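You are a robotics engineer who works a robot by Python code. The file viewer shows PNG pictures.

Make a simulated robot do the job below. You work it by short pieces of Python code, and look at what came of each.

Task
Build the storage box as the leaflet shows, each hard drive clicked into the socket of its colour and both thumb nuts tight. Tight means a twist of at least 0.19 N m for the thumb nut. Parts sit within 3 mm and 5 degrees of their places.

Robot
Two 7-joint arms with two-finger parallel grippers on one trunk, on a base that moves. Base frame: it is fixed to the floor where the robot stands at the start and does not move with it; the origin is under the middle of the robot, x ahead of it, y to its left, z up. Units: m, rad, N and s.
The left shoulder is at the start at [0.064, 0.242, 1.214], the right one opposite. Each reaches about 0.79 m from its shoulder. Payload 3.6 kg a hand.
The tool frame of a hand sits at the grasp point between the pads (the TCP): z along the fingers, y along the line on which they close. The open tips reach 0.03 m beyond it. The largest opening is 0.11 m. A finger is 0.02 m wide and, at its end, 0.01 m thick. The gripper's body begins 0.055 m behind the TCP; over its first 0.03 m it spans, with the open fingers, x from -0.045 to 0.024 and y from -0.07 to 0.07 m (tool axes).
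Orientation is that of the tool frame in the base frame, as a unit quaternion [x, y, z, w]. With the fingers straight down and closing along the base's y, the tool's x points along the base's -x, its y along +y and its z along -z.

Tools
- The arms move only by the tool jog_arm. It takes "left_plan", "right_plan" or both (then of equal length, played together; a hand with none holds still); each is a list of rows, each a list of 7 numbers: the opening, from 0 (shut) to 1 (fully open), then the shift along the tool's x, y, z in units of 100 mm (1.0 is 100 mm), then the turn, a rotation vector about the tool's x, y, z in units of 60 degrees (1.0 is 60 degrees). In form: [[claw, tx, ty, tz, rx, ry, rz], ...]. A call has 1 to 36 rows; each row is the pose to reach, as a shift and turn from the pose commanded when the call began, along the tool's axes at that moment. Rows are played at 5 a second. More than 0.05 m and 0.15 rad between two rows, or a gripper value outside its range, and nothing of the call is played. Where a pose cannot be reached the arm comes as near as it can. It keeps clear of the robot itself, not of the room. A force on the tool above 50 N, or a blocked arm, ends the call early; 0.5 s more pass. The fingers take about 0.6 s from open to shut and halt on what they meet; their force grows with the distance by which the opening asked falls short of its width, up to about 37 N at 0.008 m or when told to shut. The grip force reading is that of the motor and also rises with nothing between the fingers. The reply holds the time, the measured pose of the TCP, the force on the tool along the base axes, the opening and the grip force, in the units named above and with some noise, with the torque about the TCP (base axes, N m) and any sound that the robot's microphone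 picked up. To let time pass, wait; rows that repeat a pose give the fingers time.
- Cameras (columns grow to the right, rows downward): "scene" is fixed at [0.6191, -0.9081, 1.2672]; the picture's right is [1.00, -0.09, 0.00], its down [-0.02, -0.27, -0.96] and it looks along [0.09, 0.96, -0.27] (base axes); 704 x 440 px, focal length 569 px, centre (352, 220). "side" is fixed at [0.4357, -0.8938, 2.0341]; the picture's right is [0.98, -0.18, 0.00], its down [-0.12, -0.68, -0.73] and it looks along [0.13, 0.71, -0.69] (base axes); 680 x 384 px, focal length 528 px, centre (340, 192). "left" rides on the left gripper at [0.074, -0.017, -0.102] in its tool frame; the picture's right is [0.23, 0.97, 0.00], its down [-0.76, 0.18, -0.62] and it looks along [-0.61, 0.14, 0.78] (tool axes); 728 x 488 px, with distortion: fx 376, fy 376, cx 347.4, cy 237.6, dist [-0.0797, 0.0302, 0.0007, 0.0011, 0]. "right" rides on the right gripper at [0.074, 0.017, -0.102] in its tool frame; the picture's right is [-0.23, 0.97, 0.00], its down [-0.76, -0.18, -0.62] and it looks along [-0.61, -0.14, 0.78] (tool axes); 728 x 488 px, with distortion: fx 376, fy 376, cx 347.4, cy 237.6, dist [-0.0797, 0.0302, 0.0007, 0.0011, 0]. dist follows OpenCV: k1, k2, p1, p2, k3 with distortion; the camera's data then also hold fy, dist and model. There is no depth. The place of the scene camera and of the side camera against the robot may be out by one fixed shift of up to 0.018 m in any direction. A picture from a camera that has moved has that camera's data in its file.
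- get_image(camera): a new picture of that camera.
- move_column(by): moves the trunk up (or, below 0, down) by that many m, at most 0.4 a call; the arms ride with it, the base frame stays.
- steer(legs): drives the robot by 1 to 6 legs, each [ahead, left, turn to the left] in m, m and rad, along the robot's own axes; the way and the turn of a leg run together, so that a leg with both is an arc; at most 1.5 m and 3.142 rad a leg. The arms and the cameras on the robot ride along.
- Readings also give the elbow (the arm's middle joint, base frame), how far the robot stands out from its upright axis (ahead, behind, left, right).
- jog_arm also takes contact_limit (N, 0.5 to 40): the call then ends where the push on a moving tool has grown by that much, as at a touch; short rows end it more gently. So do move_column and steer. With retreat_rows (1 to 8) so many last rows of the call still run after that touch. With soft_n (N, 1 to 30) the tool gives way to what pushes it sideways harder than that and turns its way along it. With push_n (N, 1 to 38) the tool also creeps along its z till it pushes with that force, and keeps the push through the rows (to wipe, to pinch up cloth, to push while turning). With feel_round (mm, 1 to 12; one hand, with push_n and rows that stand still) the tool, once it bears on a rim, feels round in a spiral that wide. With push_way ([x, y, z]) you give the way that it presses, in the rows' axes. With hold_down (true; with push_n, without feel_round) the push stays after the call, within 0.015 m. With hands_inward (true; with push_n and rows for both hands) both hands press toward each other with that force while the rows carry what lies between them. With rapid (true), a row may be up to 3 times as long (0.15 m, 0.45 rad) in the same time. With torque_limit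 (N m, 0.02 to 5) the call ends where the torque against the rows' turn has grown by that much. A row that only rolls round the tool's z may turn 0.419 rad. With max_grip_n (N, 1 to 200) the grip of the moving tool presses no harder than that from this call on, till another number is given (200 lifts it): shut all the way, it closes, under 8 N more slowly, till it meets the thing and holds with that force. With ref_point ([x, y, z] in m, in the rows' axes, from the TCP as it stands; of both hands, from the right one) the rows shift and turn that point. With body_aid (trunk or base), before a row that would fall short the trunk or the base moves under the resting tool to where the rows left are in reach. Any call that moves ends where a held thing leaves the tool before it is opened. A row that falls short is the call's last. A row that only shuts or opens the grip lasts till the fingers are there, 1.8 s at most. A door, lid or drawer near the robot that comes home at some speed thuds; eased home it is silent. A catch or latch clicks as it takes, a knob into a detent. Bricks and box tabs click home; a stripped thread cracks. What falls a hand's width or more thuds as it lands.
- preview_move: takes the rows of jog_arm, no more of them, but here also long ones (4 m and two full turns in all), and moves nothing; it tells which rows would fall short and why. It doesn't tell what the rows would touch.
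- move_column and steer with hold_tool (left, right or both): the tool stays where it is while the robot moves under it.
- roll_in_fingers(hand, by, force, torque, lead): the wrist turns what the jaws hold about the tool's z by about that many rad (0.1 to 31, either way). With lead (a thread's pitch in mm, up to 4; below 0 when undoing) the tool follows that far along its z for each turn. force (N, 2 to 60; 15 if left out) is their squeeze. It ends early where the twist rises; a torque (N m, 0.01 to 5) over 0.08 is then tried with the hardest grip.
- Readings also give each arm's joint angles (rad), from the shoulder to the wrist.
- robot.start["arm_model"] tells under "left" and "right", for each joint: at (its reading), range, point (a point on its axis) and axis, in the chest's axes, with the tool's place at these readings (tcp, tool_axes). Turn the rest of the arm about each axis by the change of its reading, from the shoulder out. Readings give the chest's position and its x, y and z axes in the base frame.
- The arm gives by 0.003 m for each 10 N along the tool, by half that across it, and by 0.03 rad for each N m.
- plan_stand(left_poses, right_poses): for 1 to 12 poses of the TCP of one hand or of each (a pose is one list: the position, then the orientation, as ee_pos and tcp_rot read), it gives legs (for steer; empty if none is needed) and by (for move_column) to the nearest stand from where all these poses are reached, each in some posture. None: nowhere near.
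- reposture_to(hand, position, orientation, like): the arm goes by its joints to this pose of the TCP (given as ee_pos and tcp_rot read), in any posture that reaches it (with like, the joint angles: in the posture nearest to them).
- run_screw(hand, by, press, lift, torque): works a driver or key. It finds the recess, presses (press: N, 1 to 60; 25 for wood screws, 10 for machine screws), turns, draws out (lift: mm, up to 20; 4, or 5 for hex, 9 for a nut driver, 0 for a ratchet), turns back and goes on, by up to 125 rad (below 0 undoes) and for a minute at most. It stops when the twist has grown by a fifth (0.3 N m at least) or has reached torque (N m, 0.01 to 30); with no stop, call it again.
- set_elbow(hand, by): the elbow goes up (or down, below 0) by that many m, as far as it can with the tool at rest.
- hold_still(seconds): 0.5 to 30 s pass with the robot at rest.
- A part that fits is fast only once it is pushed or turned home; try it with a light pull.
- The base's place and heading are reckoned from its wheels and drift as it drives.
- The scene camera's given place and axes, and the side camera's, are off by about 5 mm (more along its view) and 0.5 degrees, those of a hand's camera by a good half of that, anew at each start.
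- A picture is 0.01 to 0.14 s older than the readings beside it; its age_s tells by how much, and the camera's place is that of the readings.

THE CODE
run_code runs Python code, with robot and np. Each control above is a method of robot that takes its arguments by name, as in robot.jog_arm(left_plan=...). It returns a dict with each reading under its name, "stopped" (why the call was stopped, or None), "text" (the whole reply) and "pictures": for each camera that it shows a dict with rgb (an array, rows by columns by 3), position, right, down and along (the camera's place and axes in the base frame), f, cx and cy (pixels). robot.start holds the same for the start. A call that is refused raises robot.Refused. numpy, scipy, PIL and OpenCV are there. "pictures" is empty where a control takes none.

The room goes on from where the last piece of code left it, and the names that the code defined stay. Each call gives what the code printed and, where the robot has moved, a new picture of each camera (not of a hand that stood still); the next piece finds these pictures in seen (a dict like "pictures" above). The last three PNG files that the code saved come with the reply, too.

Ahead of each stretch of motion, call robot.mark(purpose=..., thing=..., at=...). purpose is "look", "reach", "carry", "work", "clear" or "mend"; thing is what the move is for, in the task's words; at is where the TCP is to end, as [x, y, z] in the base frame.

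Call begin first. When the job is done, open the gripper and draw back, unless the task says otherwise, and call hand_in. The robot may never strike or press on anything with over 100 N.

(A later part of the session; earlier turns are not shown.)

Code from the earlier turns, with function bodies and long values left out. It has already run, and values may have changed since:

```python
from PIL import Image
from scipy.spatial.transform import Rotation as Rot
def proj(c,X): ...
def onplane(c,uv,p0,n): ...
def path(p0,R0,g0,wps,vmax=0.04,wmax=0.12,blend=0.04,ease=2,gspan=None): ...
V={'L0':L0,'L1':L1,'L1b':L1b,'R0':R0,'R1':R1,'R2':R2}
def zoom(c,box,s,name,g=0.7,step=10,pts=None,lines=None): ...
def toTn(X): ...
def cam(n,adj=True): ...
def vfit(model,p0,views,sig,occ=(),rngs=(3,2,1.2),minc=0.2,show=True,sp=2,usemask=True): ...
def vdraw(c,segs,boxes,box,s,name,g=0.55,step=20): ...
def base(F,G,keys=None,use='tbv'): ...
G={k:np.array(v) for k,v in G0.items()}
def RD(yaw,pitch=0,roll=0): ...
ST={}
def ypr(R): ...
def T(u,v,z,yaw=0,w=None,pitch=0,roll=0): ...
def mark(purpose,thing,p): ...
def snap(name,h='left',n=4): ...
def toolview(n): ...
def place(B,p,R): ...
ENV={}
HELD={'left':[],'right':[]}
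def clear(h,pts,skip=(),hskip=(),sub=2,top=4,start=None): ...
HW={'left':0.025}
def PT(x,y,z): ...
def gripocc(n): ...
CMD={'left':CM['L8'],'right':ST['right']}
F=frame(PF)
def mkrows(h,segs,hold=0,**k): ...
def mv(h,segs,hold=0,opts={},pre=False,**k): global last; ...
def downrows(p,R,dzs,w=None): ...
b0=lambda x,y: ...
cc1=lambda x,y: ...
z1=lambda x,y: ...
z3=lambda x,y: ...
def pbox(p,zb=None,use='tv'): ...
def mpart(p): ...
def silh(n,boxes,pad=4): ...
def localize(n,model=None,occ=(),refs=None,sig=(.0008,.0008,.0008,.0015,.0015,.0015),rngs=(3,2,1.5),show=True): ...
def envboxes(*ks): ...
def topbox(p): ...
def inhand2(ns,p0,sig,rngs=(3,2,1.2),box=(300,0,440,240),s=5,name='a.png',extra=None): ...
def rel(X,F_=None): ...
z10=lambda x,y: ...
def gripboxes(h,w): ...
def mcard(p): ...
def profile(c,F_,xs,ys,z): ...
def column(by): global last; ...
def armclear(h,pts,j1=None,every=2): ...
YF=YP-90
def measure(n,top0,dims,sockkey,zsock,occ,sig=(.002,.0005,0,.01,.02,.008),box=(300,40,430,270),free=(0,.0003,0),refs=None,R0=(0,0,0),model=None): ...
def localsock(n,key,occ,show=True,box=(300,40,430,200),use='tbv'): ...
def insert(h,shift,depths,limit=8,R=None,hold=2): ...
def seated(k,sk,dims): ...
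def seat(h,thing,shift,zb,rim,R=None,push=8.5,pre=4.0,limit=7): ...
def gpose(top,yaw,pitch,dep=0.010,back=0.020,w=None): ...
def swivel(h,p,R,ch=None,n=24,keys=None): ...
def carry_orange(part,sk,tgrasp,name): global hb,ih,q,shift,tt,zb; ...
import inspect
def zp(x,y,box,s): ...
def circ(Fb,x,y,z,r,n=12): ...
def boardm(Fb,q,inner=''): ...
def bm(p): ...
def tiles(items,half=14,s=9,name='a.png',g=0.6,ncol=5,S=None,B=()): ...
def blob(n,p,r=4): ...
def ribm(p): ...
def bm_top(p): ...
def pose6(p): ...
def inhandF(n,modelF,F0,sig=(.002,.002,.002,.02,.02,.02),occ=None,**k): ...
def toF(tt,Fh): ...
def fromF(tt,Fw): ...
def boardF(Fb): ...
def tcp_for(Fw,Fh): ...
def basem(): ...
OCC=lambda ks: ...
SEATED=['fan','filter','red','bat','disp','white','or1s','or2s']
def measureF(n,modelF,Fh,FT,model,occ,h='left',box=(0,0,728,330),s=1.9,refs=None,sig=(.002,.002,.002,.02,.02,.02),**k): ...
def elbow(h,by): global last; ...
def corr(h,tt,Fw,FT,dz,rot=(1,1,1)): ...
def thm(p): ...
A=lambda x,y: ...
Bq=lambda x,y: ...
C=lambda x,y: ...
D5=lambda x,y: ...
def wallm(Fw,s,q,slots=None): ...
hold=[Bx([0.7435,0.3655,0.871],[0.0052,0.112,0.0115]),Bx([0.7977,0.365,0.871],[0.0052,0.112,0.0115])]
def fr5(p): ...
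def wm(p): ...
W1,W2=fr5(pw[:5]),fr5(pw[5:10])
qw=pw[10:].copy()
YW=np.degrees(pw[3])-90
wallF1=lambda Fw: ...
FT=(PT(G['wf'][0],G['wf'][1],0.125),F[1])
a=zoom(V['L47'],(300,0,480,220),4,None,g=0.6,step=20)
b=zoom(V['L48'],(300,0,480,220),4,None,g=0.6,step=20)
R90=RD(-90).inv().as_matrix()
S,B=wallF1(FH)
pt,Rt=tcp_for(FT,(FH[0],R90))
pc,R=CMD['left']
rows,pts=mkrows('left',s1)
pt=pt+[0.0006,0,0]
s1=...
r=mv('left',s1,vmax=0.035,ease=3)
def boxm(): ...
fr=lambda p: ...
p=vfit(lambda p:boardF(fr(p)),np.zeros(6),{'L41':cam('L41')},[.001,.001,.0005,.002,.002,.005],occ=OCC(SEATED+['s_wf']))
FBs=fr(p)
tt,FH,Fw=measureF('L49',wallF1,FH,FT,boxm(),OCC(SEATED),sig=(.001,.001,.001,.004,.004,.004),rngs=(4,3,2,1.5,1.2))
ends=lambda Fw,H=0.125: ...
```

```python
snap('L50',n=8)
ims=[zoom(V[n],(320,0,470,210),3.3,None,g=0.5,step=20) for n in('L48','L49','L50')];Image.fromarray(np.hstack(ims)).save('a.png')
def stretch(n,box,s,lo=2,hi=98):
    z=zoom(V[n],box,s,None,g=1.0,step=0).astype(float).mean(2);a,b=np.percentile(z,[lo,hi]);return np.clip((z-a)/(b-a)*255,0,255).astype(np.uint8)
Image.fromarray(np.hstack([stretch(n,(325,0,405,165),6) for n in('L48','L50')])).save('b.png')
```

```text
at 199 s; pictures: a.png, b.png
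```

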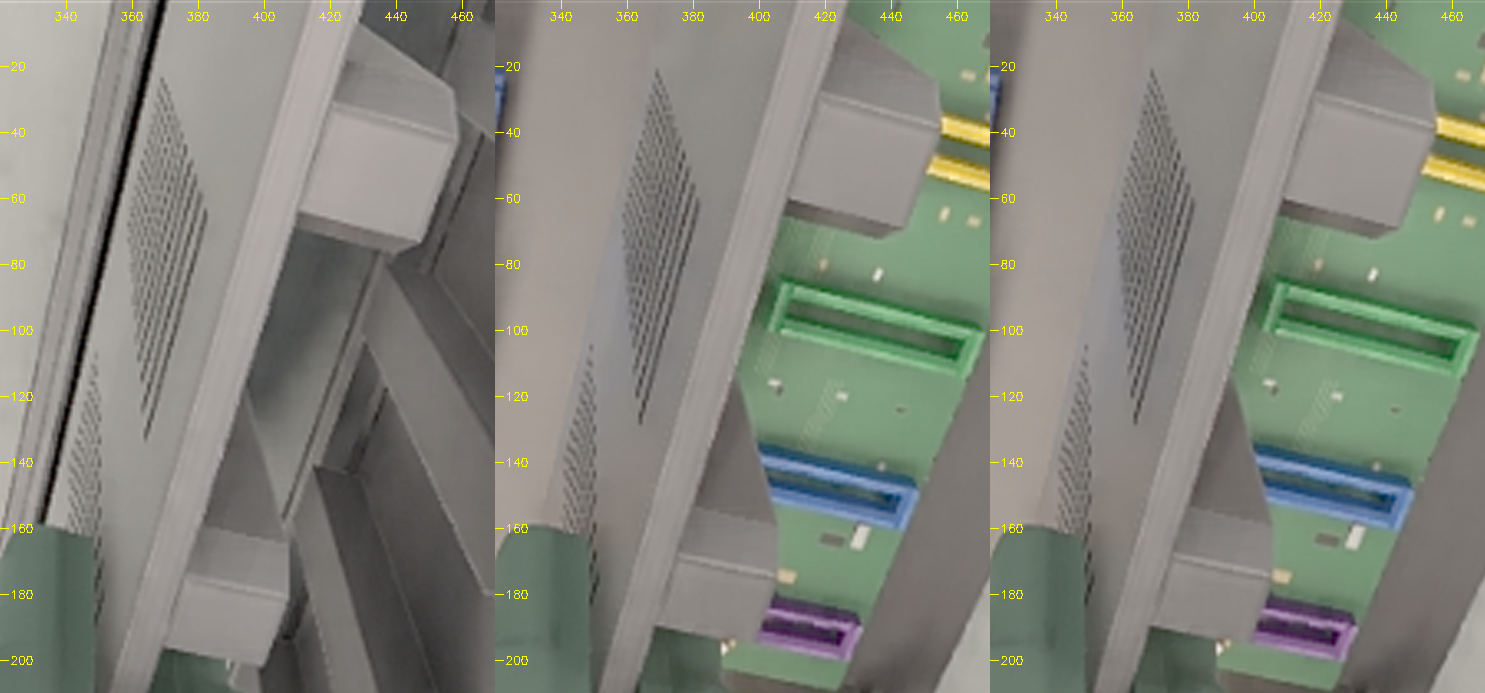

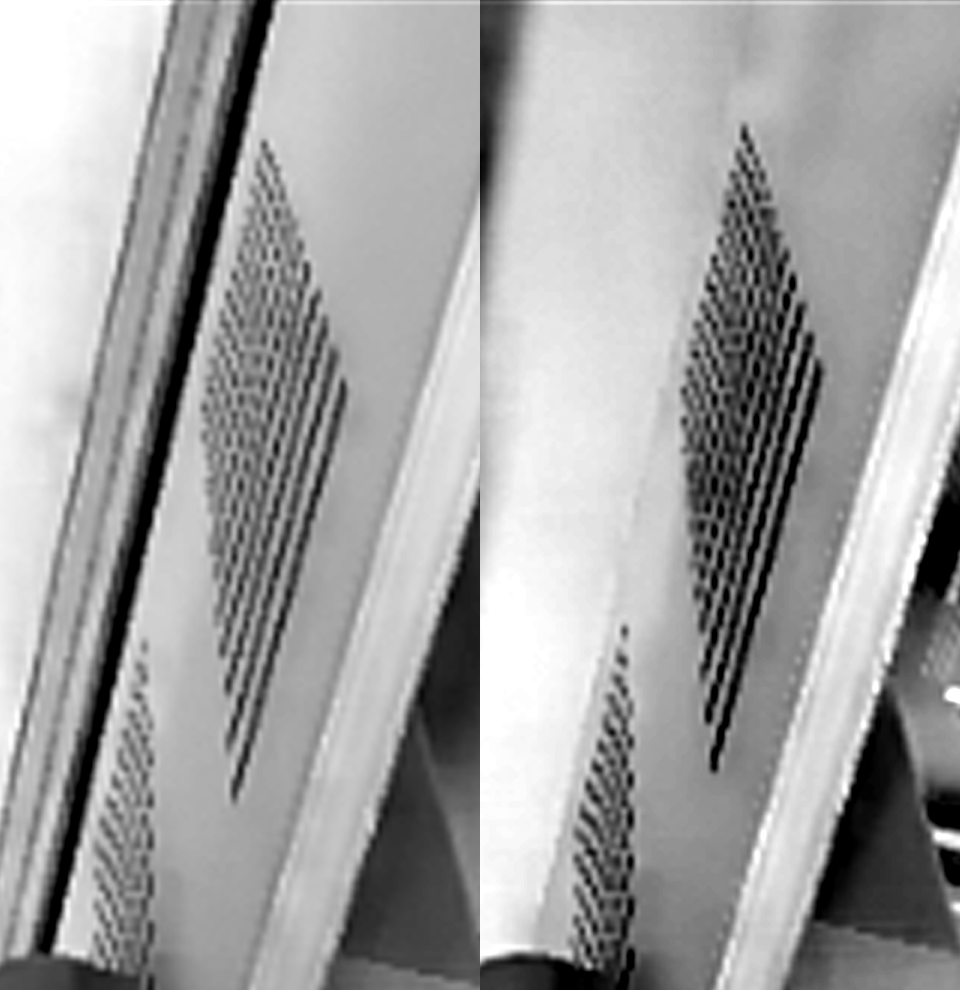

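```python
print({n:V[n]['width'] for n in V if n[0]=='L'})
face=W1[0]+W1[1]@[-0.0019,0,0];nrm=W1[1][:,0]
for n,pts_,f in[('L12',[(318,272),(397,286),(395,484),(486,497),(736,345),(806,358),(813,570),(901,576),(865,368),(931,379),(1047,626),(1127,641)],C),('L1',[(268,155),(350,154),(307,356),(399,353),(872,146),(952,145),(990,342),(1082,340)],A)]:
    print(n,[rel(onplane(cam(n),f(*p),face,nrm),W1)[1:].tolist() for p in pts_])
```

```text
Traceback (most recent call last):
  File "code133", line 1, in <module>
    print({n:V[n]['width'] for n in V if n[0]=='L'})
             ~~~~^^^^^^^^^
KeyError: 'width'
at 199 s; pictures: none, as the robot has not moved
```

```python
print({n:V[n].get('width') for n in V if n[0]=='L'})
face=W1[0]+W1[1]@[-0.0019,0,0];nrm=W1[1][:,0]
for n,pts_,f in[('L12',[(318,272),(397,286),(395,484),(486,497),(736,345),(806,358),(813,570),(901,576),(865,368),(931,379),(1047,626),(1127,641)],C),('L1',[(268,155),(350,154),(307,356),(399,353),(872,146),(952,145),(990,342),(1082,340)],A)]:
    print(n,[rel(onplane(cam(n),f(*p),face,nrm),W1)[1:].tolist() for p in pts_])
```

```text
{'L0': None, 'L1': 0.11, 'L1b': None, 'L2': 0.0402, 'L3': 0.0402, 'L4': 0.0449, 'L5': 0.0242, 'L6': 0.0242, 'L7': 0.0242, 'L8': 0.0242, 'L9': 0.0242, 'L10': 0.035, 'L11': 0.0053, 'L12': 0.0053, 'L13': 0.0053, 'L14': 0.0009, 'L15': 0.0009, 'L16': 0.0009, 'L17': 0.0009, 'L18': 0.0009, 'L19': 0.02, 'L20': 0.0318, 'L21': 0.0148, 'L22': 0.0148, 'L23': 0.0126, 'L24': 0.0126, 'L25': 0.0106, 'L26': 0.0106, 'L27': 0.0111, 'L28': 0.0111, 'L29': 0.0111, 'L30': 0.0111, 'L31': 0.0272, 'L32': 0.0272, 'L33': 0.0099, 'L34': 0.0099, 'L35': 0.0099, 'L36': 0.0099, 'L37': 0.0099, 'L38': 0.0099, 'L39': 0.0099, 'L40': 0.0099, 'L41': 0.026, 'L42': 0.0318, 'L43': 0.0032, 'L44': 0.0, 'L45': 0.0, 'L46':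 0.0321, 'L47': 0.0038, 'L48': 0.0038, 'L49': 0.0038, 'L50': 0.0038}
L12 [[-89.82, -96.52], [-68.4, -96.48], [-90.47, -32.28], [-68.65, -32.36], [30.33, -96.72], [51.98, -96.45], [10.79, -24.91], [35.72, -26.79], [70.85, -96.6], [92.45, -96.86], [69.89, -18.29], [91.38, -17.24]]
L1 [[-90.52, -96.51], [-69.03, -96.34], [-90.62, -17.57], [-69.36, -18.03], [69.75, -96.37], [91.41, -96.33], [69.17, -18.02], [91.28, -18.1]]
at 199 s; pictures: none, as the robot has not moved
```

```python
def wallF1t(Fw):
    S,B=wallm(Fw,1,qw);return [s for i,s in enumerate(S) if not 4<=i<8],B
SL=np.array([[-0.0019,.051,-.0965],[-0.0019,.029,-.018],[-0.0019,.051,-.018],[-0.0019,.029,-.0965],[-0.0019,.011,-.0965]])
o48=np.array([(369,23.3),(364,133.3),(382.6,64),(358.5,68),(349,106.5)]);o50=np.array([(369,20.7),(363.9,128.5),(382,60.5),(358.5,66),(349.3,104.5)])
FH48=inhandF('L48',wallF1,(np.array([0.0013,0.0006,-0.0042]),Rot.from_rotvec([.005,0,0]).as_matrix()@R90),rngs=(2,1.2),minc=0.1,sig=(.002,.001,.002,.006,.006,.006))
FH50=inhandF('L50',wallF1t,(FH48[0]+[0,0,.0034],FH48[1]),rngs=(3,2,1.2),minc=0.08,sig=(.002,.0003,.002,.0005,.006,.002))
for n,Fh,o in(('L48',FH48,o48),('L50',FH50,o50)):
    print(n,Fh[0]*1e3,Rot.from_matrix(Fh[1]@R90.T).as_rotvec()*1e3);print((o-proj(toolview(n),Fh[0]+SL@Fh[1].T)).round(1).tolist())
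    print('  bottom',(Fh[0]+Fh[1]@[0,0,-.125])*1e3)
Fw=toF(tt,FH50);print(ends(Fw),'top',rel(Fw[0]),G['wf'][:2]*1e3)
S,B=wallF1(FH50);vdraw(toolview('L50'),S,B,(300,0,480,220),4,'a.png',g=0.6)
```

```text
fit [0.02 0.07 0.1  0.25 3.73 0.23] 
  sd [0.03 0.09 0.17 0.82 1.29 1.63] n 126 mad px 0.22
fit [ 0.04 -0.    0.45  0.11 -2.11  0.89] 
  sd [0.03 0.07 0.14 0.53 1.27 1.3 ] n 116 mad px 0.20
L48 [ 1.3152  0.6741 -4.0953] [5.2497 3.7326 0.2188]
[[-1.4, 2.7], [-1.3, 1.4], [-1.6, 0.8], [-0.3, -0.4], [-1.5, 3.2]]
  bottom [  1.7818   0.018  120.9021]
L50 [ 1.3573  0.6735 -0.2488] [5.3529 1.6278 1.1133]
[[-0.9, 1.0], [-1.1, 1.2], [-1.4, 0.5], [-0.1, -0.7], [-1.1, 3.4]]
  bottom [  1.5611   0.0045 124.7492]
[array([-36.36, -89.38,  66.91]), array([-36.01,  19.62,  67.18]), array([-35.66, 128.61,  67.45])] top [-35.51  19.31 192.18] [-38.3455  19.8318]
at 199 s; pictures: a.png
```

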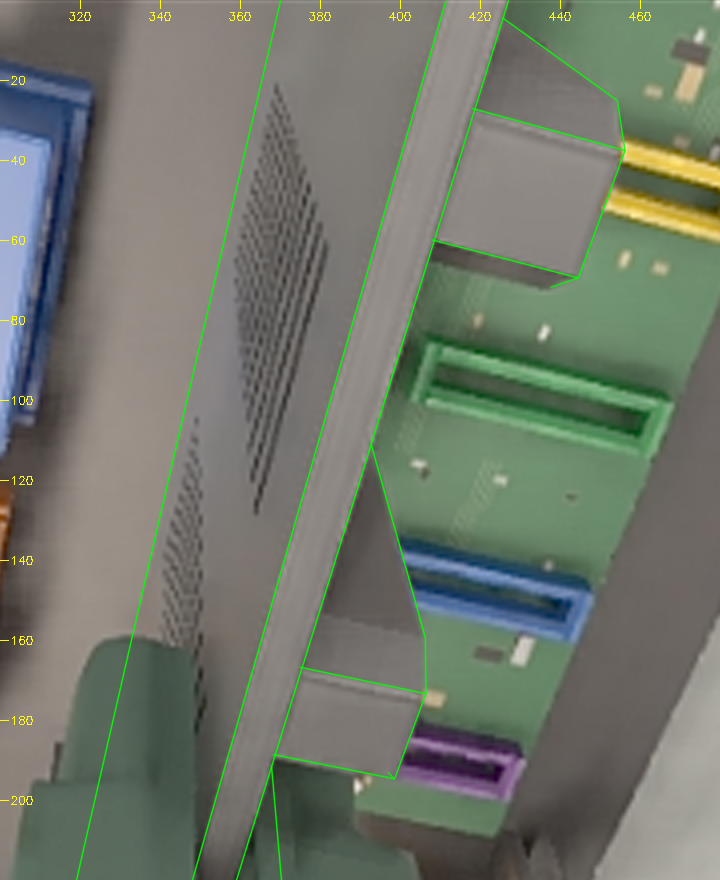

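```python
def wmeasure(n,modelF,Fh,key,prior=(.002,.0003,.002,.0005,.004,.001)):
    snap(n,n=6);Fh=inhandF(n,modelF,Fh,rngs=(3,2,1.2),minc=0.08,sig=prior);hb=modelF(Fh)[1];V[n]['extra']=silh(n,hb,pad=3)
    tt=localize(n,boxm(),place(hb,*ST['left'])+OCC(SEATED),rngs=(4,3,2,1.5,1.2));Fw=toF(tt,Fh);e=np.array(ends(Fw));tg=np.array([G[key][0],0.01988])*1e3
    print('in hand',Fh[0]*1e3,'bottom',e.tolist(),'top',rel(Fw[0]),'=> shift',tg-e[1,:2],'yaw',(e[2,0]-e[0,0])/0.218)
    return tt,Fh,Fw,(tg-e[1,:2])*1e-3,(e[2,0]-e[0,0])/218
FH=FH50
r=insert('left',(-0.0021,0.0002),[0.5,1.5],limit=4,R=Rot.from_rotvec([0,0,0.002])*CMD['left'][1],hold=1)
tt,FH,Fw,sh,dy=wmeasure('L51',wallF1t,FH,'wf')
```

```text
t=200.2 left p=[ 545.3  -14.3 1061.6] ypr=[-90.55   0.08   0.07] F=[-0.3 -0.3 -1.2] M=[-0.02 -0.02  0.01] w=0.0038 gf=36.8 stopped=None
   miss mm=[ 2.67 -1.19  0.1 ] mrad=[ 1.5  1.1 -3.4] ee-cam=[-0.8 -0.8 -0.3]
went down 0.5 mm
fit [ 0.01 -0.02 -0.03  0.14  0.15  0.05] 
  sd [0.03 0.06 0.15 0.56 1.23 0.83] n 118 mad px 0.23
L51 adj [-0.87 -0.77 -0.49  0.15  1.48  1.32] matches [6, 9, 15] edges (442, np.float64(0.23))
  true tcp [ 544.4   -13.58 1061.46] [-90.56   0.12  -0.04] true-cmd [ 1.81 -0.43 -0.01] [ 2.  -0.8 -3.5]
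in hand [ 1.366   0.6528 -0.2787] bottom [[-38.93, -88.85, 66.26], [-38.64, 20.15, 66.68], [-38.35, 129.15, 67.1]] top [-38.05  19.67 191.68] => shift [ 0.2945 -0.27  ] yaw 2.6605504587155884
at 200 s; pictures: scene, side
```

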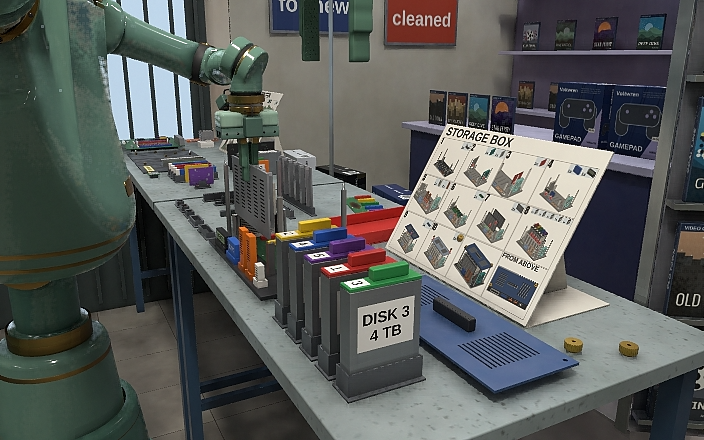

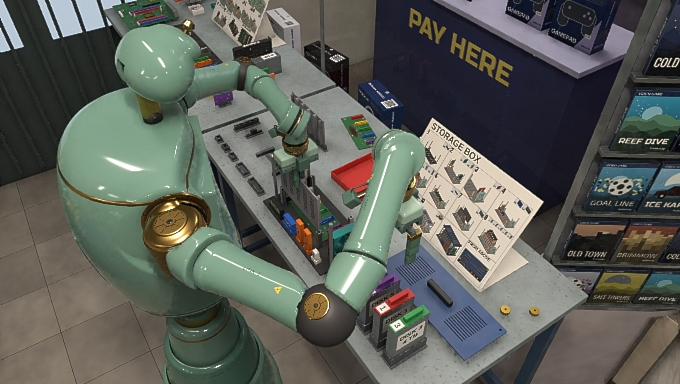

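```python
r=insert('left',(0.0005,-0.0002),[2,5,8,12,16,20],limit=5,R=Rot.from_rotvec([0,0,0.0015])*CMD['left'][1],hold=1)
tt,FH,Fw,sh,dy=wmeasure('L52',wallF1t,FH,'wf')
```

```text
t=201.8 left p=[ 545.   -14.7 1041.9] ypr=[-90.48  -0.04   0.05] F=[-0.4 -0.3 -1.3] M=[-0.03 -0.02  0.03] w=0.0038 gf=36.3 stopped=None
   miss mm=[ 1.89 -1.34  0.46] mrad=[-0.6  0.9 -3.6] ee-cam=[-2.8  0.1 -0.8]
went down 19.9 mm
fit [ 0.02 -0.02 -0.01  0.16  1.3  -0.41] 
  sd [0.03 0.06 0.15 0.57 1.31 1.04] n 119 mad px 0.27
L52 adj [-0.5  -1.73 -0.17  1.21 -0.15  2.24] matches [5, 8, 12] edges (463, np.float64(0.19))
  true tcp [ 544.13  -13.26 1040.9 ] [-90.59   0.05  -0.01] true-cmd [ 1.05  0.09 -0.58] [ 0.8 -0.1 -5.5]
in hand [ 1.3817  0.637  -0.285 ] bottom [[-39.32, -88.51, 45.69], [-39.02, 20.49, 46.11], [-38.72, 129.49, 46.54]] top [-38.33  20.   171.11] => shift [ 0.6745 -0.61  ] yaw 2.752293577981658
at 202 s; pictures: scene, left, side
```

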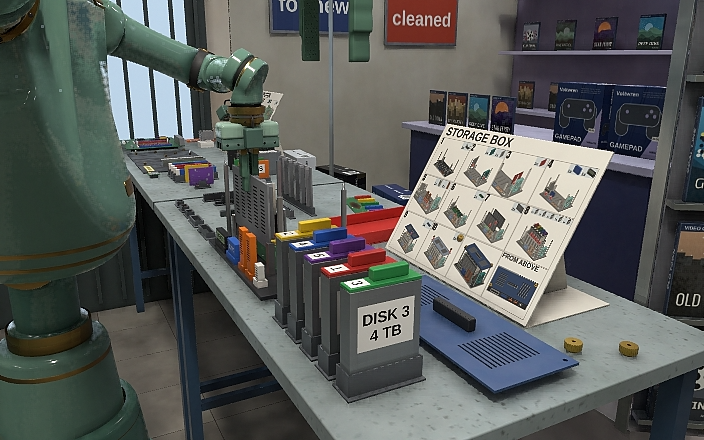

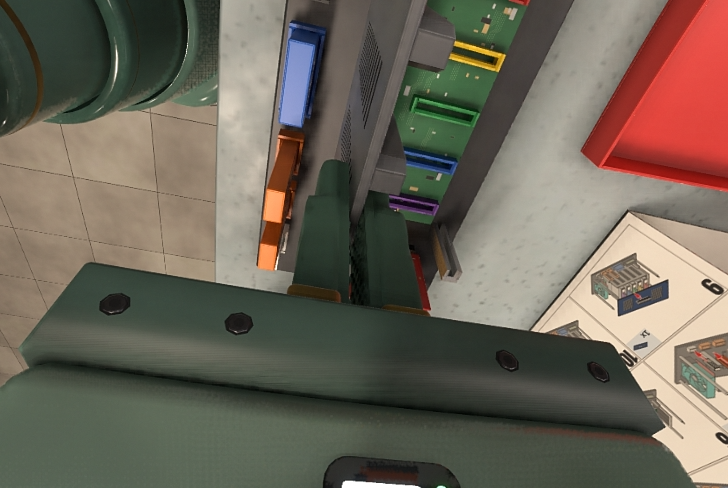

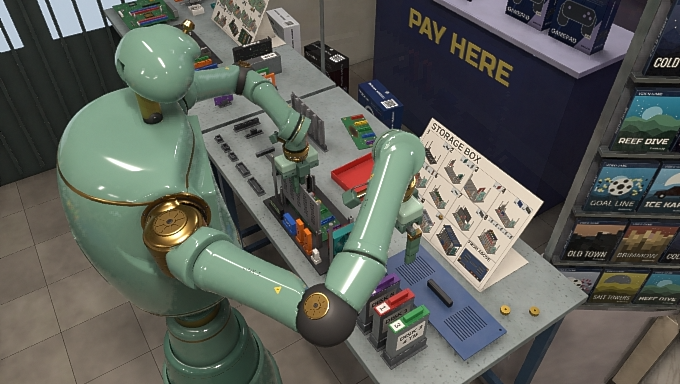

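```python
r=insert('left',(0.0005,-0.0003),[4,9,14,19,24,29,34,39,43,46,48,50],limit=7,hold=1)
tt,FH,Fw,sh,dy=wmeasure('L53',wallF1t,FH,'wf')
```

```text
t=205.1 left p=[543.5 -15.4 993.8] ypr=[-90.6    0.1    0.03] F=[ 0.3 -0.  -1.2] M=[ 0.02 -0.01  0.  ] w=0.0038 gf=37.0 stopped=stopped in row 13 (left hand): the force on the tool changed by as much as was asked; the commanded pose now lies on the row's line, as far along as the tool got
   miss mm=[-0.09 -1.75  2.29] mrad=[ 1.8  0.4 -5.7] ee-cam=[-0.8 -0.3  0.2]
   ["stopped in row 13 (left hand): the force on the tool changed by as much as was asked; the commanded pose now lies on the row's line, as far along as the tool got"]
went down 47.6 mm
fit [-0.01 -0.01 -0.02  0.2  -0.04  0.23] 
  sd [0.03 0.06 0.14 0.62 1.26 0.91] n 115 mad px 0.25
L53 adj [ 0.68 -1.16 -1.1  -0.12  1.41  0.6 ] matches [9, 14] edges (519, np.float64(0.17))
  true tcp [544.   -13.68 993.91] [-90.58   0.12  -0.06] true-cmd [ 0.41 -0.02  0.07] [ 2.  -1.  -5.3]
in hand [ 1.3704  0.6242 -0.3074] bottom [[-39.39, -88.79, -1.4], [-39.08, 20.2, -0.85], [-38.77, 129.2, -0.3]] top [-38.48  19.57 124.15] => shift [ 0.7345 -0.32  ] yaw 2.8440366972476947
at 205 s; pictures: scene, left, side
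```

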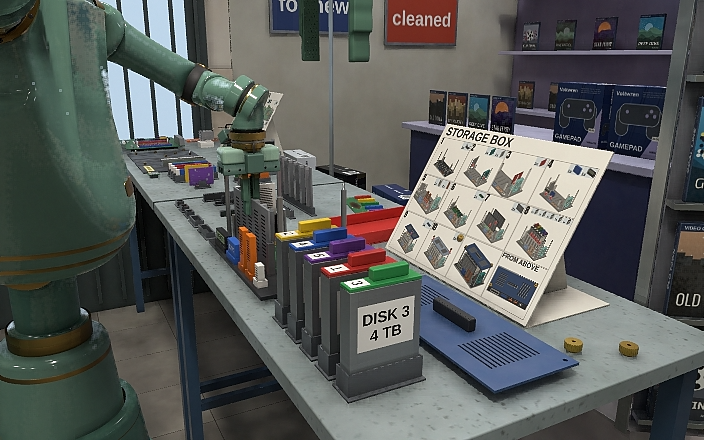

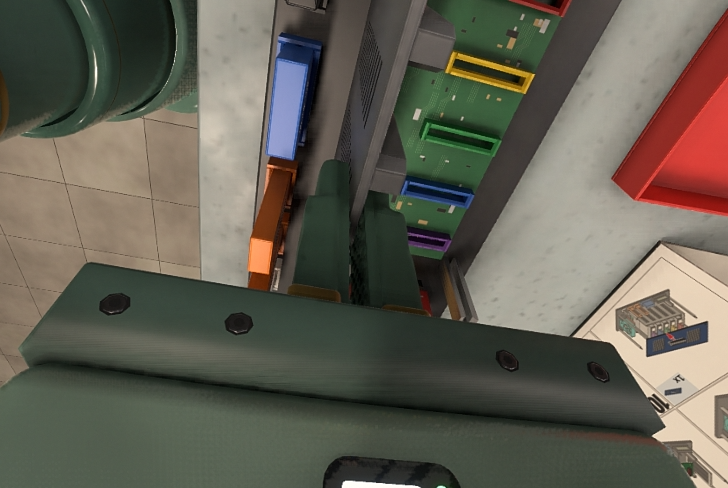

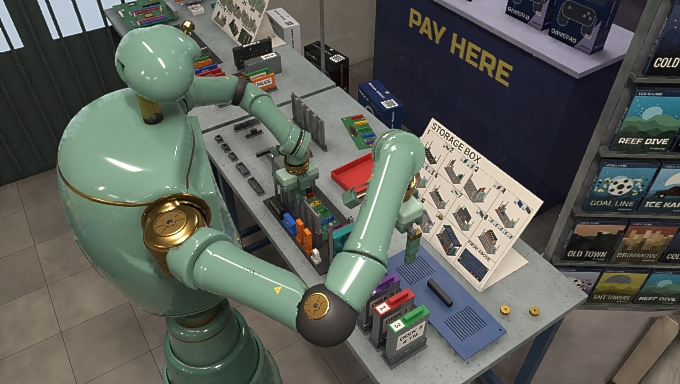

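```python
qw[2]=0.1245
W1s=(PT(G['wf'][0],0.01988,0.1245),F[1]);ENV['wall1s']=wallm(W1s,1,qw)[1];HELD['left']=[];HW['left']=0
g2=np.array([0.7958,0.3657-0.020,0.9868-0.006]);pc,R=CMD['left']
s0=[0.018,[(pc+[0,0,.05],R,.018)]]
s1=[[(pc+[.004,.004,.085],R,.02),T(0.60,0.06,1.11,YF,.026),T(0.73,0.25,1.11,YF,.036),T(g2[0],g2[1],1.055,YW,.036),T(g2[0],g2[1],1.02,YW,.036),T(*g2,YW,.036)]]
mv('left',s0+s1,pre=True);rows,pts=mkrows('left',s0+s1);clear('left',pts[1:],start=pts[0],top=6);armclear('left',pts)
```

```text
22 every row is in reach
clearance: [(('tip', 'wall1s'), np.float64(1.8), 0), (('finger', 'wall1s'), np.float64(2.7), 0), (('finger', 'wall2'), np.float64(7.9), 20), (('tip', 'wall2'), np.float64(7.9), 19), (('body', 'wall2'), np.float64(49.0), 20), (('body', 'wall1s'), np.float64(58.4), 0)]
arm clearance 91 ('posts', 0) end q [ 1.09  0.87 -1.07  0.63  1.79 -1.62 -1.13] elbow [0.517 0.308 1.239]
at 205 s; pictures: scene, side
```

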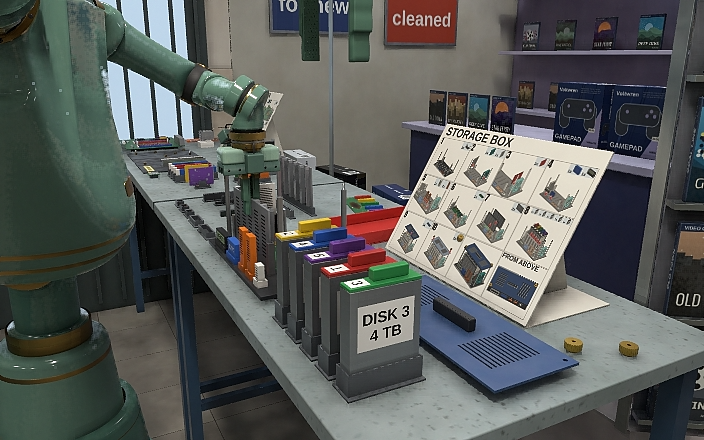

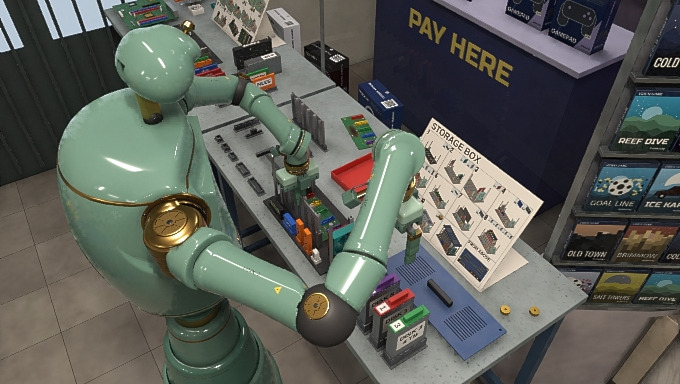

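```python
s0=[0.028,[(pc+[0,0,.05],R,.028)]];s1[0][0]=(pc+[.004,.004,.085],R,.028);s1[0][1]=T(0.60,0.06,1.11,YF,.03)
rows,pts=mkrows('left',s0+s1);d=clear('left',pts[1:],start=pts[0],top=6)
if d>0.002:
    mark('clear','grey cage wall',pc+[0,0,.05]);r=mv('left',s0)
    mark('reach','second grey cage wall',g2);r=mv('left',s1,hold=1);print(r['left_joint angles'],toTn(r['left_elbow']))
    snap('L54',n=6);tt=localize('L54',wallm(W2,-1,qw),hold,rngs=(4,3,2,1.5));print('tcp-wall',rel(tt[0],W2))
    S,B=wallm(W2,-1,qw);vdraw(cam('L54'),S,B+hold+gripocc('L54'),(150,0,650,340),2.6,'a.png',g=0.6)
```

```text
clearance: [(('tip', 'wall1s'), np.float64(2.0), 1), (('finger', 'wall1s'), np.float64(2.9), 0), (('finger', 'wall2'), np.float64(7.9), 20), (('tip', 'wall2'), np.float64(7.9), 19), (('body', 'wall2'), np.float64(49.0), 20), (('body', 'wall1s'), np.float64(58.4), 0)]
at 205 s; pictures: none, as the robot has not moved
```

```python
s0=[0.030,[(pc+[0,0,.05],R,.030)]];s1[0][0]=(pc+[.004,.004,.085],R,.030)
mark('clear','grey cage wall',pc+[0,0,.05]);r=mv('left',s0)
mark('reach','second grey cage wall',g2);r=mv('left',s1,hold=1);print(r['left_joint angles'],toTn(r['left_elbow']))
snap('L54',n=6);tt=localize('L54',wallm(W2,-1,qw),hold,rngs=(4,3,2,1.5));print('tcp-wall',rel(tt[0],W2))
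S,B=wallm(W2,-1,qw);vdraw(cam('L54'),S,B+hold+gripocc('L54'),(150,0,650,340),2.6,'a.png',g=0.6)
```

```text
t=206.7 left p=[ 544.   -13.9 1044.2] ypr=[-90.65   0.04  -0.05] F=[-1.  -0.  -0.4] M=[ 0.   -0.02 -0.02] w=0.0298 gf=0.1 stopped=None
   miss mm=[ 0.46 -0.23  0.32] mrad=[ 0.8 -0.8 -6.6] ee-cam=[-0.3 -0.3  0.2]
t=210.5 left p=[796.3 345.1 980.4] ypr=[-90.7   -0.01   0.24] F=[0.2 1.1 0.6] M=[ 0.    0.01 -0.01] w=0.0356 gf=0.1 stopped=None
   miss mm=[ 0.45 -0.63 -0.35] mrad=[-0.2  4.3 -3.4] ee-cam=[-0.1  0.1  0.6]
[1.089, 0.867, -1.044, 0.635, 1.775, -1.635, -1.124] [0.5175 0.3084 1.2388]
L54 adj [ 0.72 -0.45 -0.46 -0.31  1.91  1.23] matches [4, 8, 5, 6] edges (307, np.float64(0.45))
  true tcp [797.07 345.87 980.55] [-90.69  -0.     0.11] true-cmd [ 1.27  0.17 -0.25] [-0.   2.  -3.2]
tcp-wall [ -0.72 -19.78  -6.23]
at 211 s; pictures: scene, left, side, a.png
```

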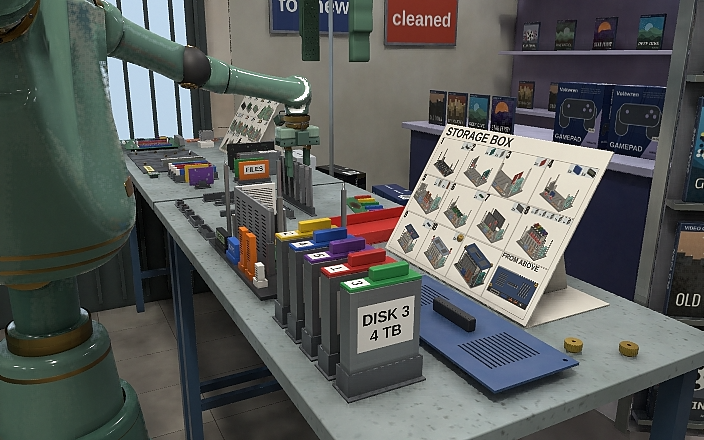

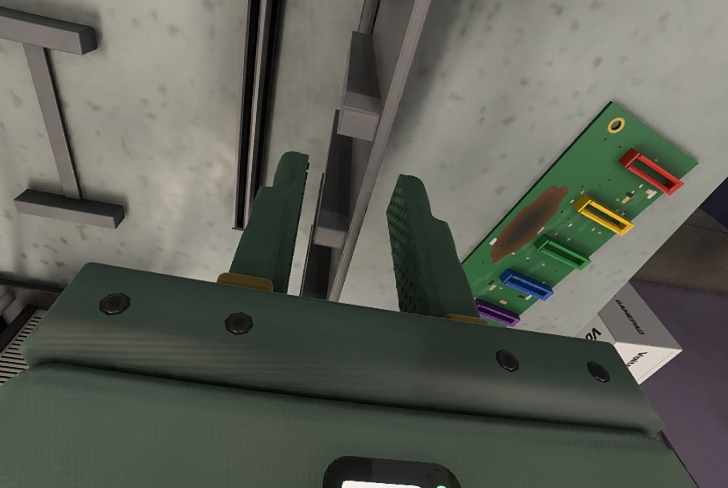

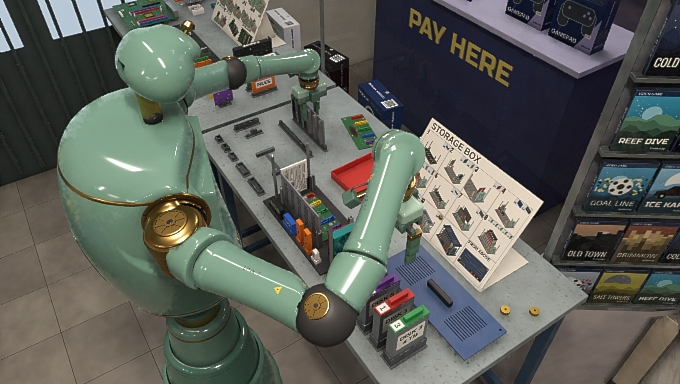

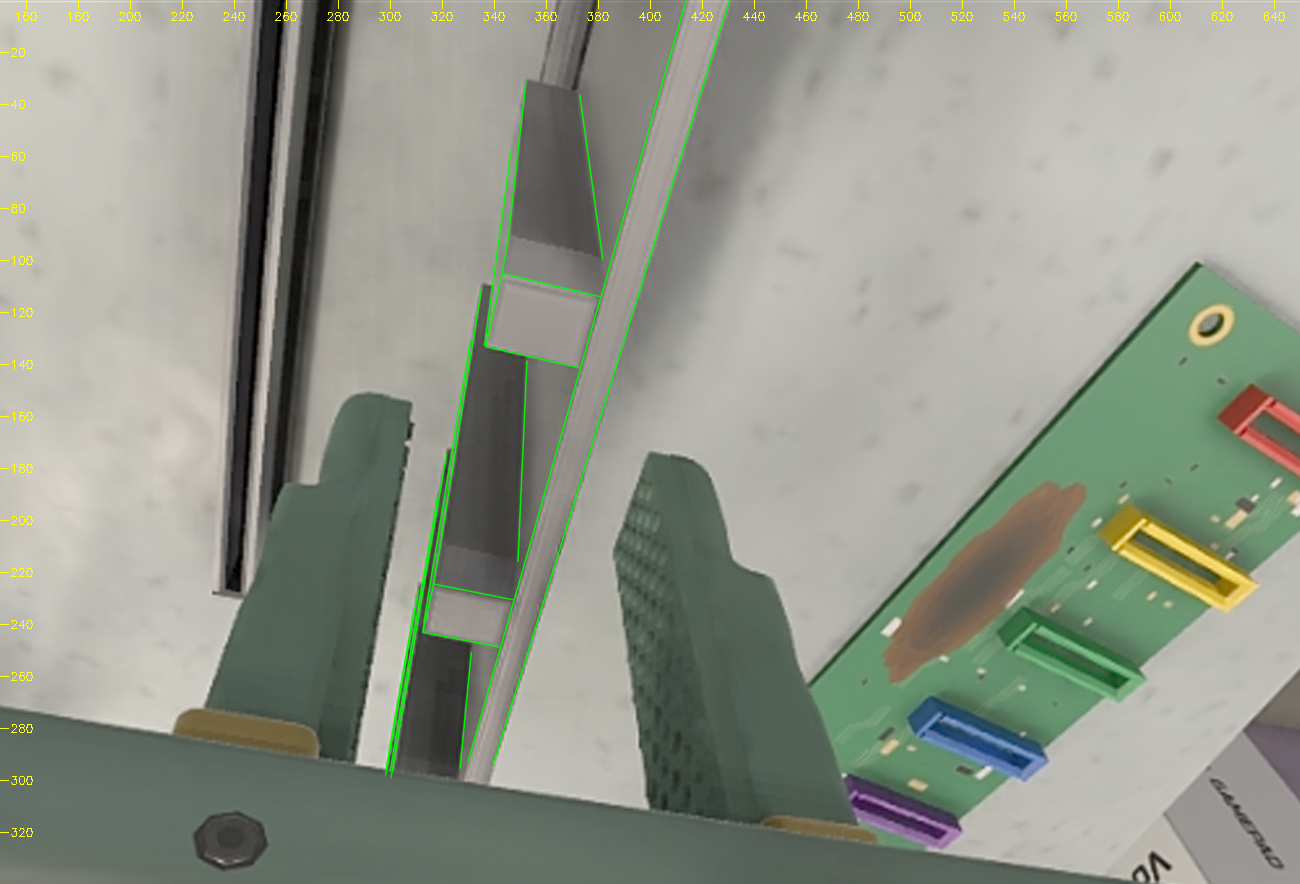

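```python
pc,R=CMD['left'];R1=Rot.from_rotvec([0,0,0.002])*R
r=mv('left',[([(pc+[-0.0013,0,0],R1,0.026)],dict(raw=True)),0.0],hold=1)
mark('carry','second grey cage wall',PT(G['wb'][0]-0.005,0,0.1185))
r=mv('left',[downrows(*CMD['left'],[-2,-5,-9,-13,-17,-21,-25])],hold=2,opts=dict(contact_limit=12))
snap('L55',n=6)
def wallF2(Fw): return wallm(Fw,-1,qw)
FH=inhandF('L55',wallF2,(np.array([0.0198,0.0055,-0.0062]),R90),rngs=(4,3,2,1.2),minc=0.1,sig=(.002,.001,.002,.004,.004,.004));print(FH[0]*1e3,Rot.from_matrix(FH[1]@R90.T).as_rotvec()*1e3)
S,B=wallF2(FH);vdraw(toolview('L55'),S,B,(300,0,480,220),4,'a.png',g=0.6)
```

```text
t=211.4 left p=[796.7 345.  980.1] ypr=[-90.65   0.01   0.14] F=[-1.7  0.9 -0.8] M=[-0.01  0.07  0.03] w=0.0137 gf=36.8 stopped=None
   miss mm=[ 2.18 -0.66 -0.65] mrad=[ 0.2  2.5 -4.5] ee-cam=[-1.8 -0.2 -1.3]
   ['left_mean force: [-0.27, -0.44, 0.14]', 'right_mean force: [-0.06, -0.18, -0.15]']
t=213.4 left p=[ 796.3  344.5 1005.6] ypr=[-90.64   0.03   0.13] F=[-0.2  0.3 -1.6] M=[-0.04  0.01 -0.02] w=0.0137 gf=36.7 stopped=None
   miss mm=[ 1.77 -1.18 -0.18] mrad=[ 0.6  2.2 -4.4] ee-cam=[-0.4  0.7  1.1]
   ['left_mean force: [0.21, -0.03, -1.55]', 'right_mean force: [0.56, 0.17, 0.22]']
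fit [ 0.11  0.44  1.23  9.17 -6.81  2.01] 
  sd [0.09 0.06 0.2  1.07 2.14 1.33] n 181 mad px 0.53
[19.9079  5.9432 -4.9748] [ 9.1721 -6.807   2.0087]
at 213 s; pictures: scene, left, side, a.png
```

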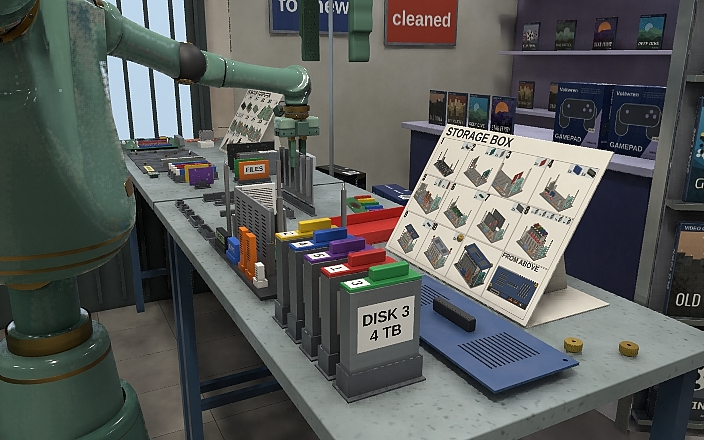

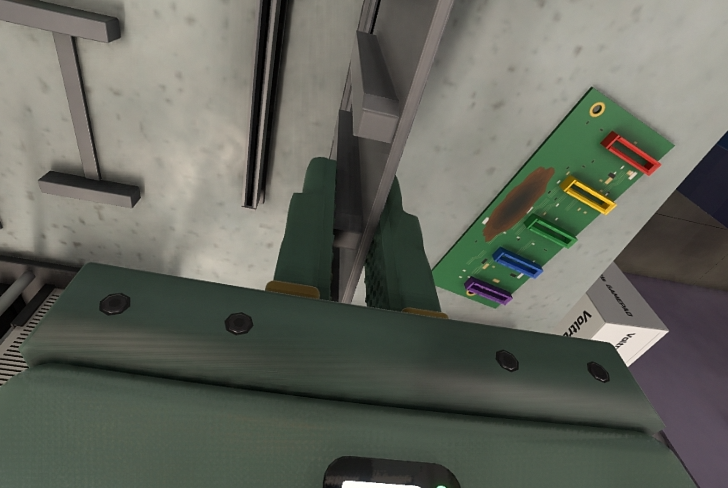

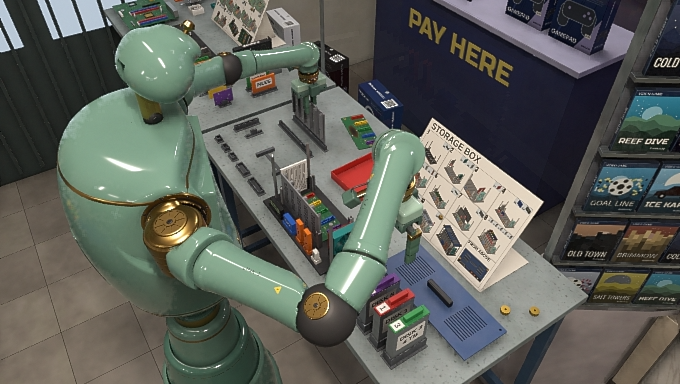

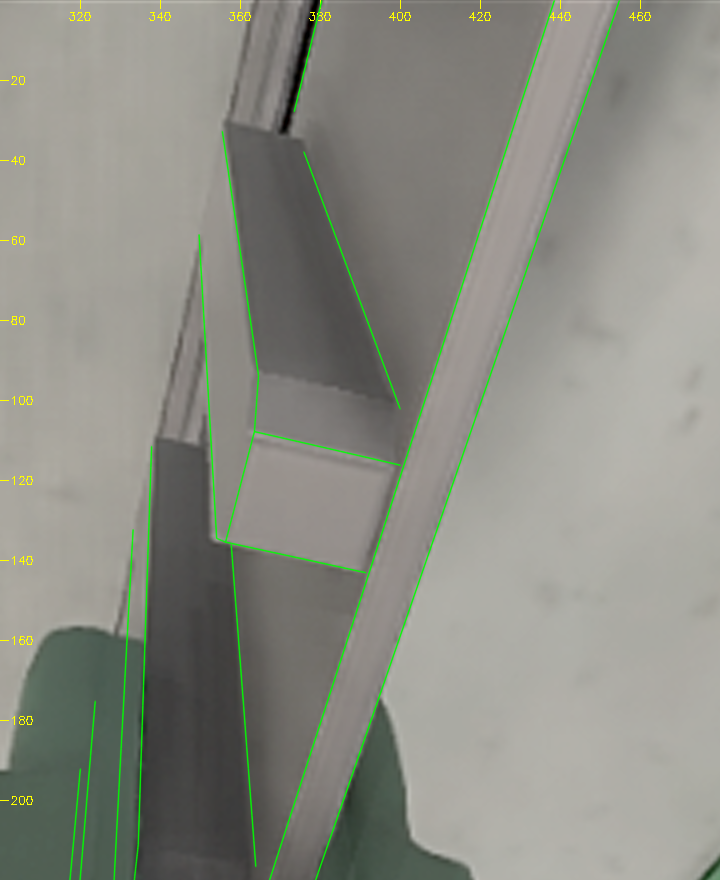

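```python
ENV.pop('wall2');HW['left']=0.014
FHp=(np.array([0.01985,0.0056,-0.0062]),R90);HELD['left']=wallF2(FHp)[1]
FT=(PT(G['wb'][0],0.01988,0.125),F[1]);pt,Rt=tcp_for(FT,FHp);print(pt,ypr(Rt))
pc,R=CMD['left'];pt=pt+[-0.0008,0,0];Rt=Rot.from_rotvec([0,0,0.003])*Rt
s1=[[(pc+[-.003,-.005,.045],R,None),T(0.775,0.27,1.072,YF),T(0.725,0.10,1.072,YF),T(0.705,pt[1],1.07,YF),(pt+[0.015,0,.077],Rt,None),(pt+[0,0,.073],Rt,None)]]
rows,pts=mkrows('left',s1,vmax=0.035,ease=3);d=clear('left',pts,top=6,hskip=('wholders',));armclear('left',pts)
if d>0.007 and mv('left',s1,pre=True,vmax=0.035,ease=3):
    r=mv('left',s1,vmax=0.035,ease=3,hold=1);print(r['left_joint angles'],toTn(r['left_elbow']))
    FH55=FH
    tt,FH,Fw,sh,dy=wmeasure('L56',wallF2,FH,'wb',prior=(.002,.001,.002,.002,.004,.002))
    print(FH55[0]*1e3,Rot.from_matrix(FH[1]@FH55[1].T).as_rotvec()*1e3,'prior-based',ends(toF(tt,FHp)))
    S,B=boxm();s,b=wallm(W1s,1,qw);s2,b2=wallF2(Fw);vdraw(cam('L56'),S+s+s2,B+b+b2+gripocc('L56')+OCC(SEATED),(0,0,728,330),1.9,'a.png',g=0.6)
```

```text
[ 0.6457 -0.0327  0.9889] [-90.4728   0.       0.    ]
clearance: [(('held', 's_wb'), np.float64(12.4), 17), (('held', 'filter'), np.float64(15.9), 17), (('held', 'red'), np.float64(27.1), 17), (('held', 'posts'), np.float64(27.3), 16), (('held', 's_fil'), np.float64(28.5), 17), (('held', 'table'), np.float64(33.0), 0)]
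arm clearance 153 ('posts', 17) end q [ 1.25  0.65 -1.36  1.77  1.93 -1.97  0.42] elbow [0.553 0.242 1.248]
18 every row is in reach
t=217.3 left p=[ 644.2  -35.1 1061.1] ypr=[-90.57  -0.04   0.03] F=[ 0.9 -0.3 -1.3] M=[-0.03  0.01  0.04] w=0.0137 gf=37.1 stopped=None
   miss mm=[-0.72 -2.46 -0.73] mrad=[-0.7  0.6 -4.7] ee-cam=[ 0.4 -0.2 -0.4]
[1.239, 0.642, -1.344, 1.772, 1.929, -1.986, 0.419] [0.5546 0.2395 1.245 ]
fit [  0.39  -0.51  -1.58 -12.84 -19.64   4.06] 
  sd [0.08 0.05 0.18 1.29 2.31 1.94] n 185 mad px 0.33
L56 adj [ 1.09 -1.19 -0.3   0.64  0.49  2.46] matches [6, 11] edges (395, np.float64(0.23))
  true tcp [ 645.08  -33.74 1060.58] [-90.66   0.02  -0.07] true-cmd [ 0.15 -1.05 -1.29] [ 0.4 -1.2 -6.3]
in hand [20.2986  5.4309 -6.5508] bottom [[67.17, -92.96, 74.96], [68.22, 16.0, 72.12], [69.26, 124.95, 69.28]] top [ 67.63  19.26 197.08] => shift [0.163 3.88 ] yaw 9.587155963302768
[19.9079  5.9432 -4.9748] [-12.8354 -19.642    4.0569] prior-based [array([ 67.59, -90.15,  71.69]), array([67.95, 18.85, 71.73]), array([ 68.31, 127.85,  71.77])]
at 217 s; pictures: scene, left, side, a.png
```

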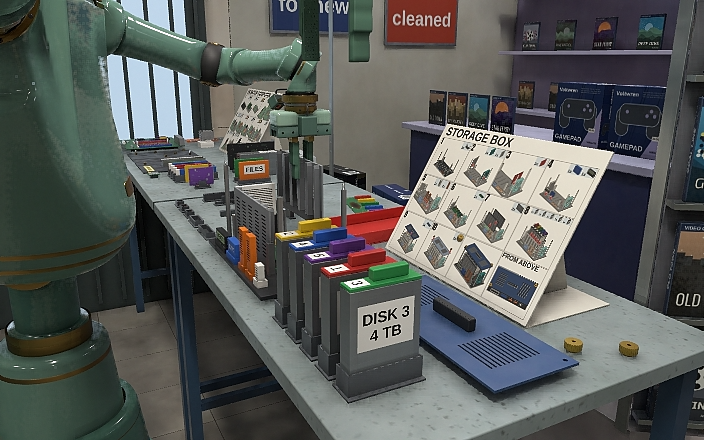

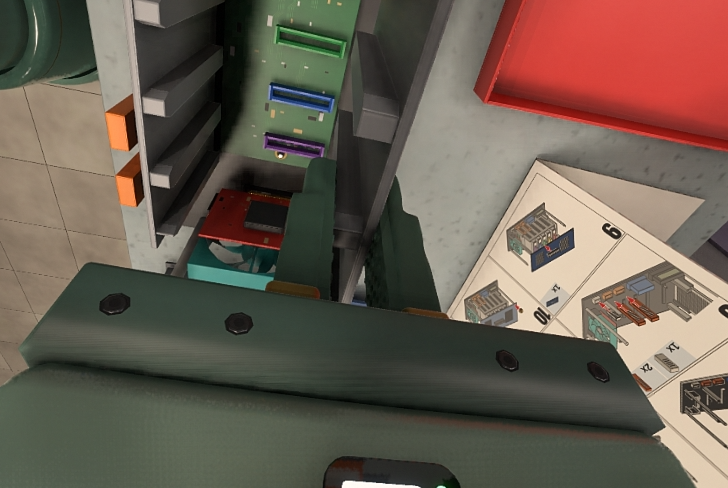

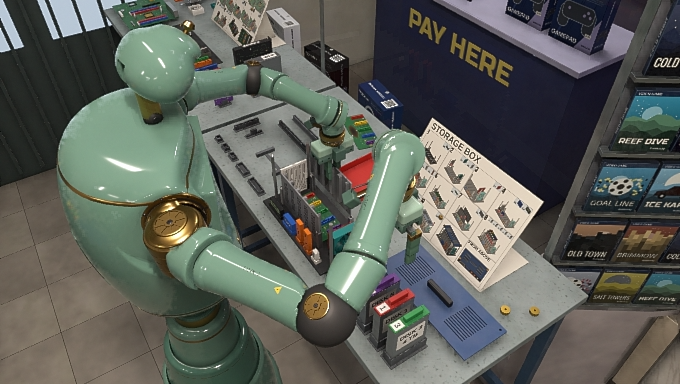

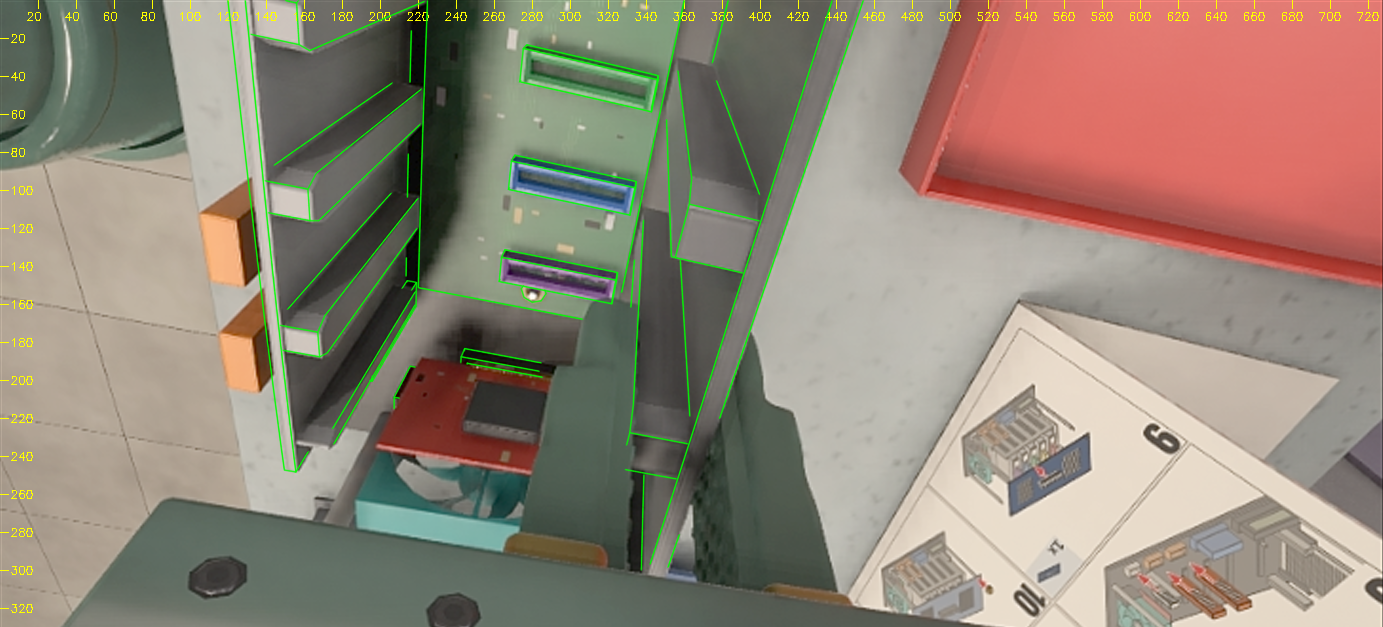

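```python
ims=[zoom(V[n],(325,15,415,160),7,None,g=0.45,step=10) for n in('L55','L56')];Image.fromarray(np.hstack(ims)).save('a.png')
ims=[zoom(V[n],(325,190,395,305),8,None,g=0.4,step=10) for n in('L55','L56')];Image.fromarray(np.hstack(ims)).save('b.png')
```

```text
at 217 s; pictures: a.png, b.png
```

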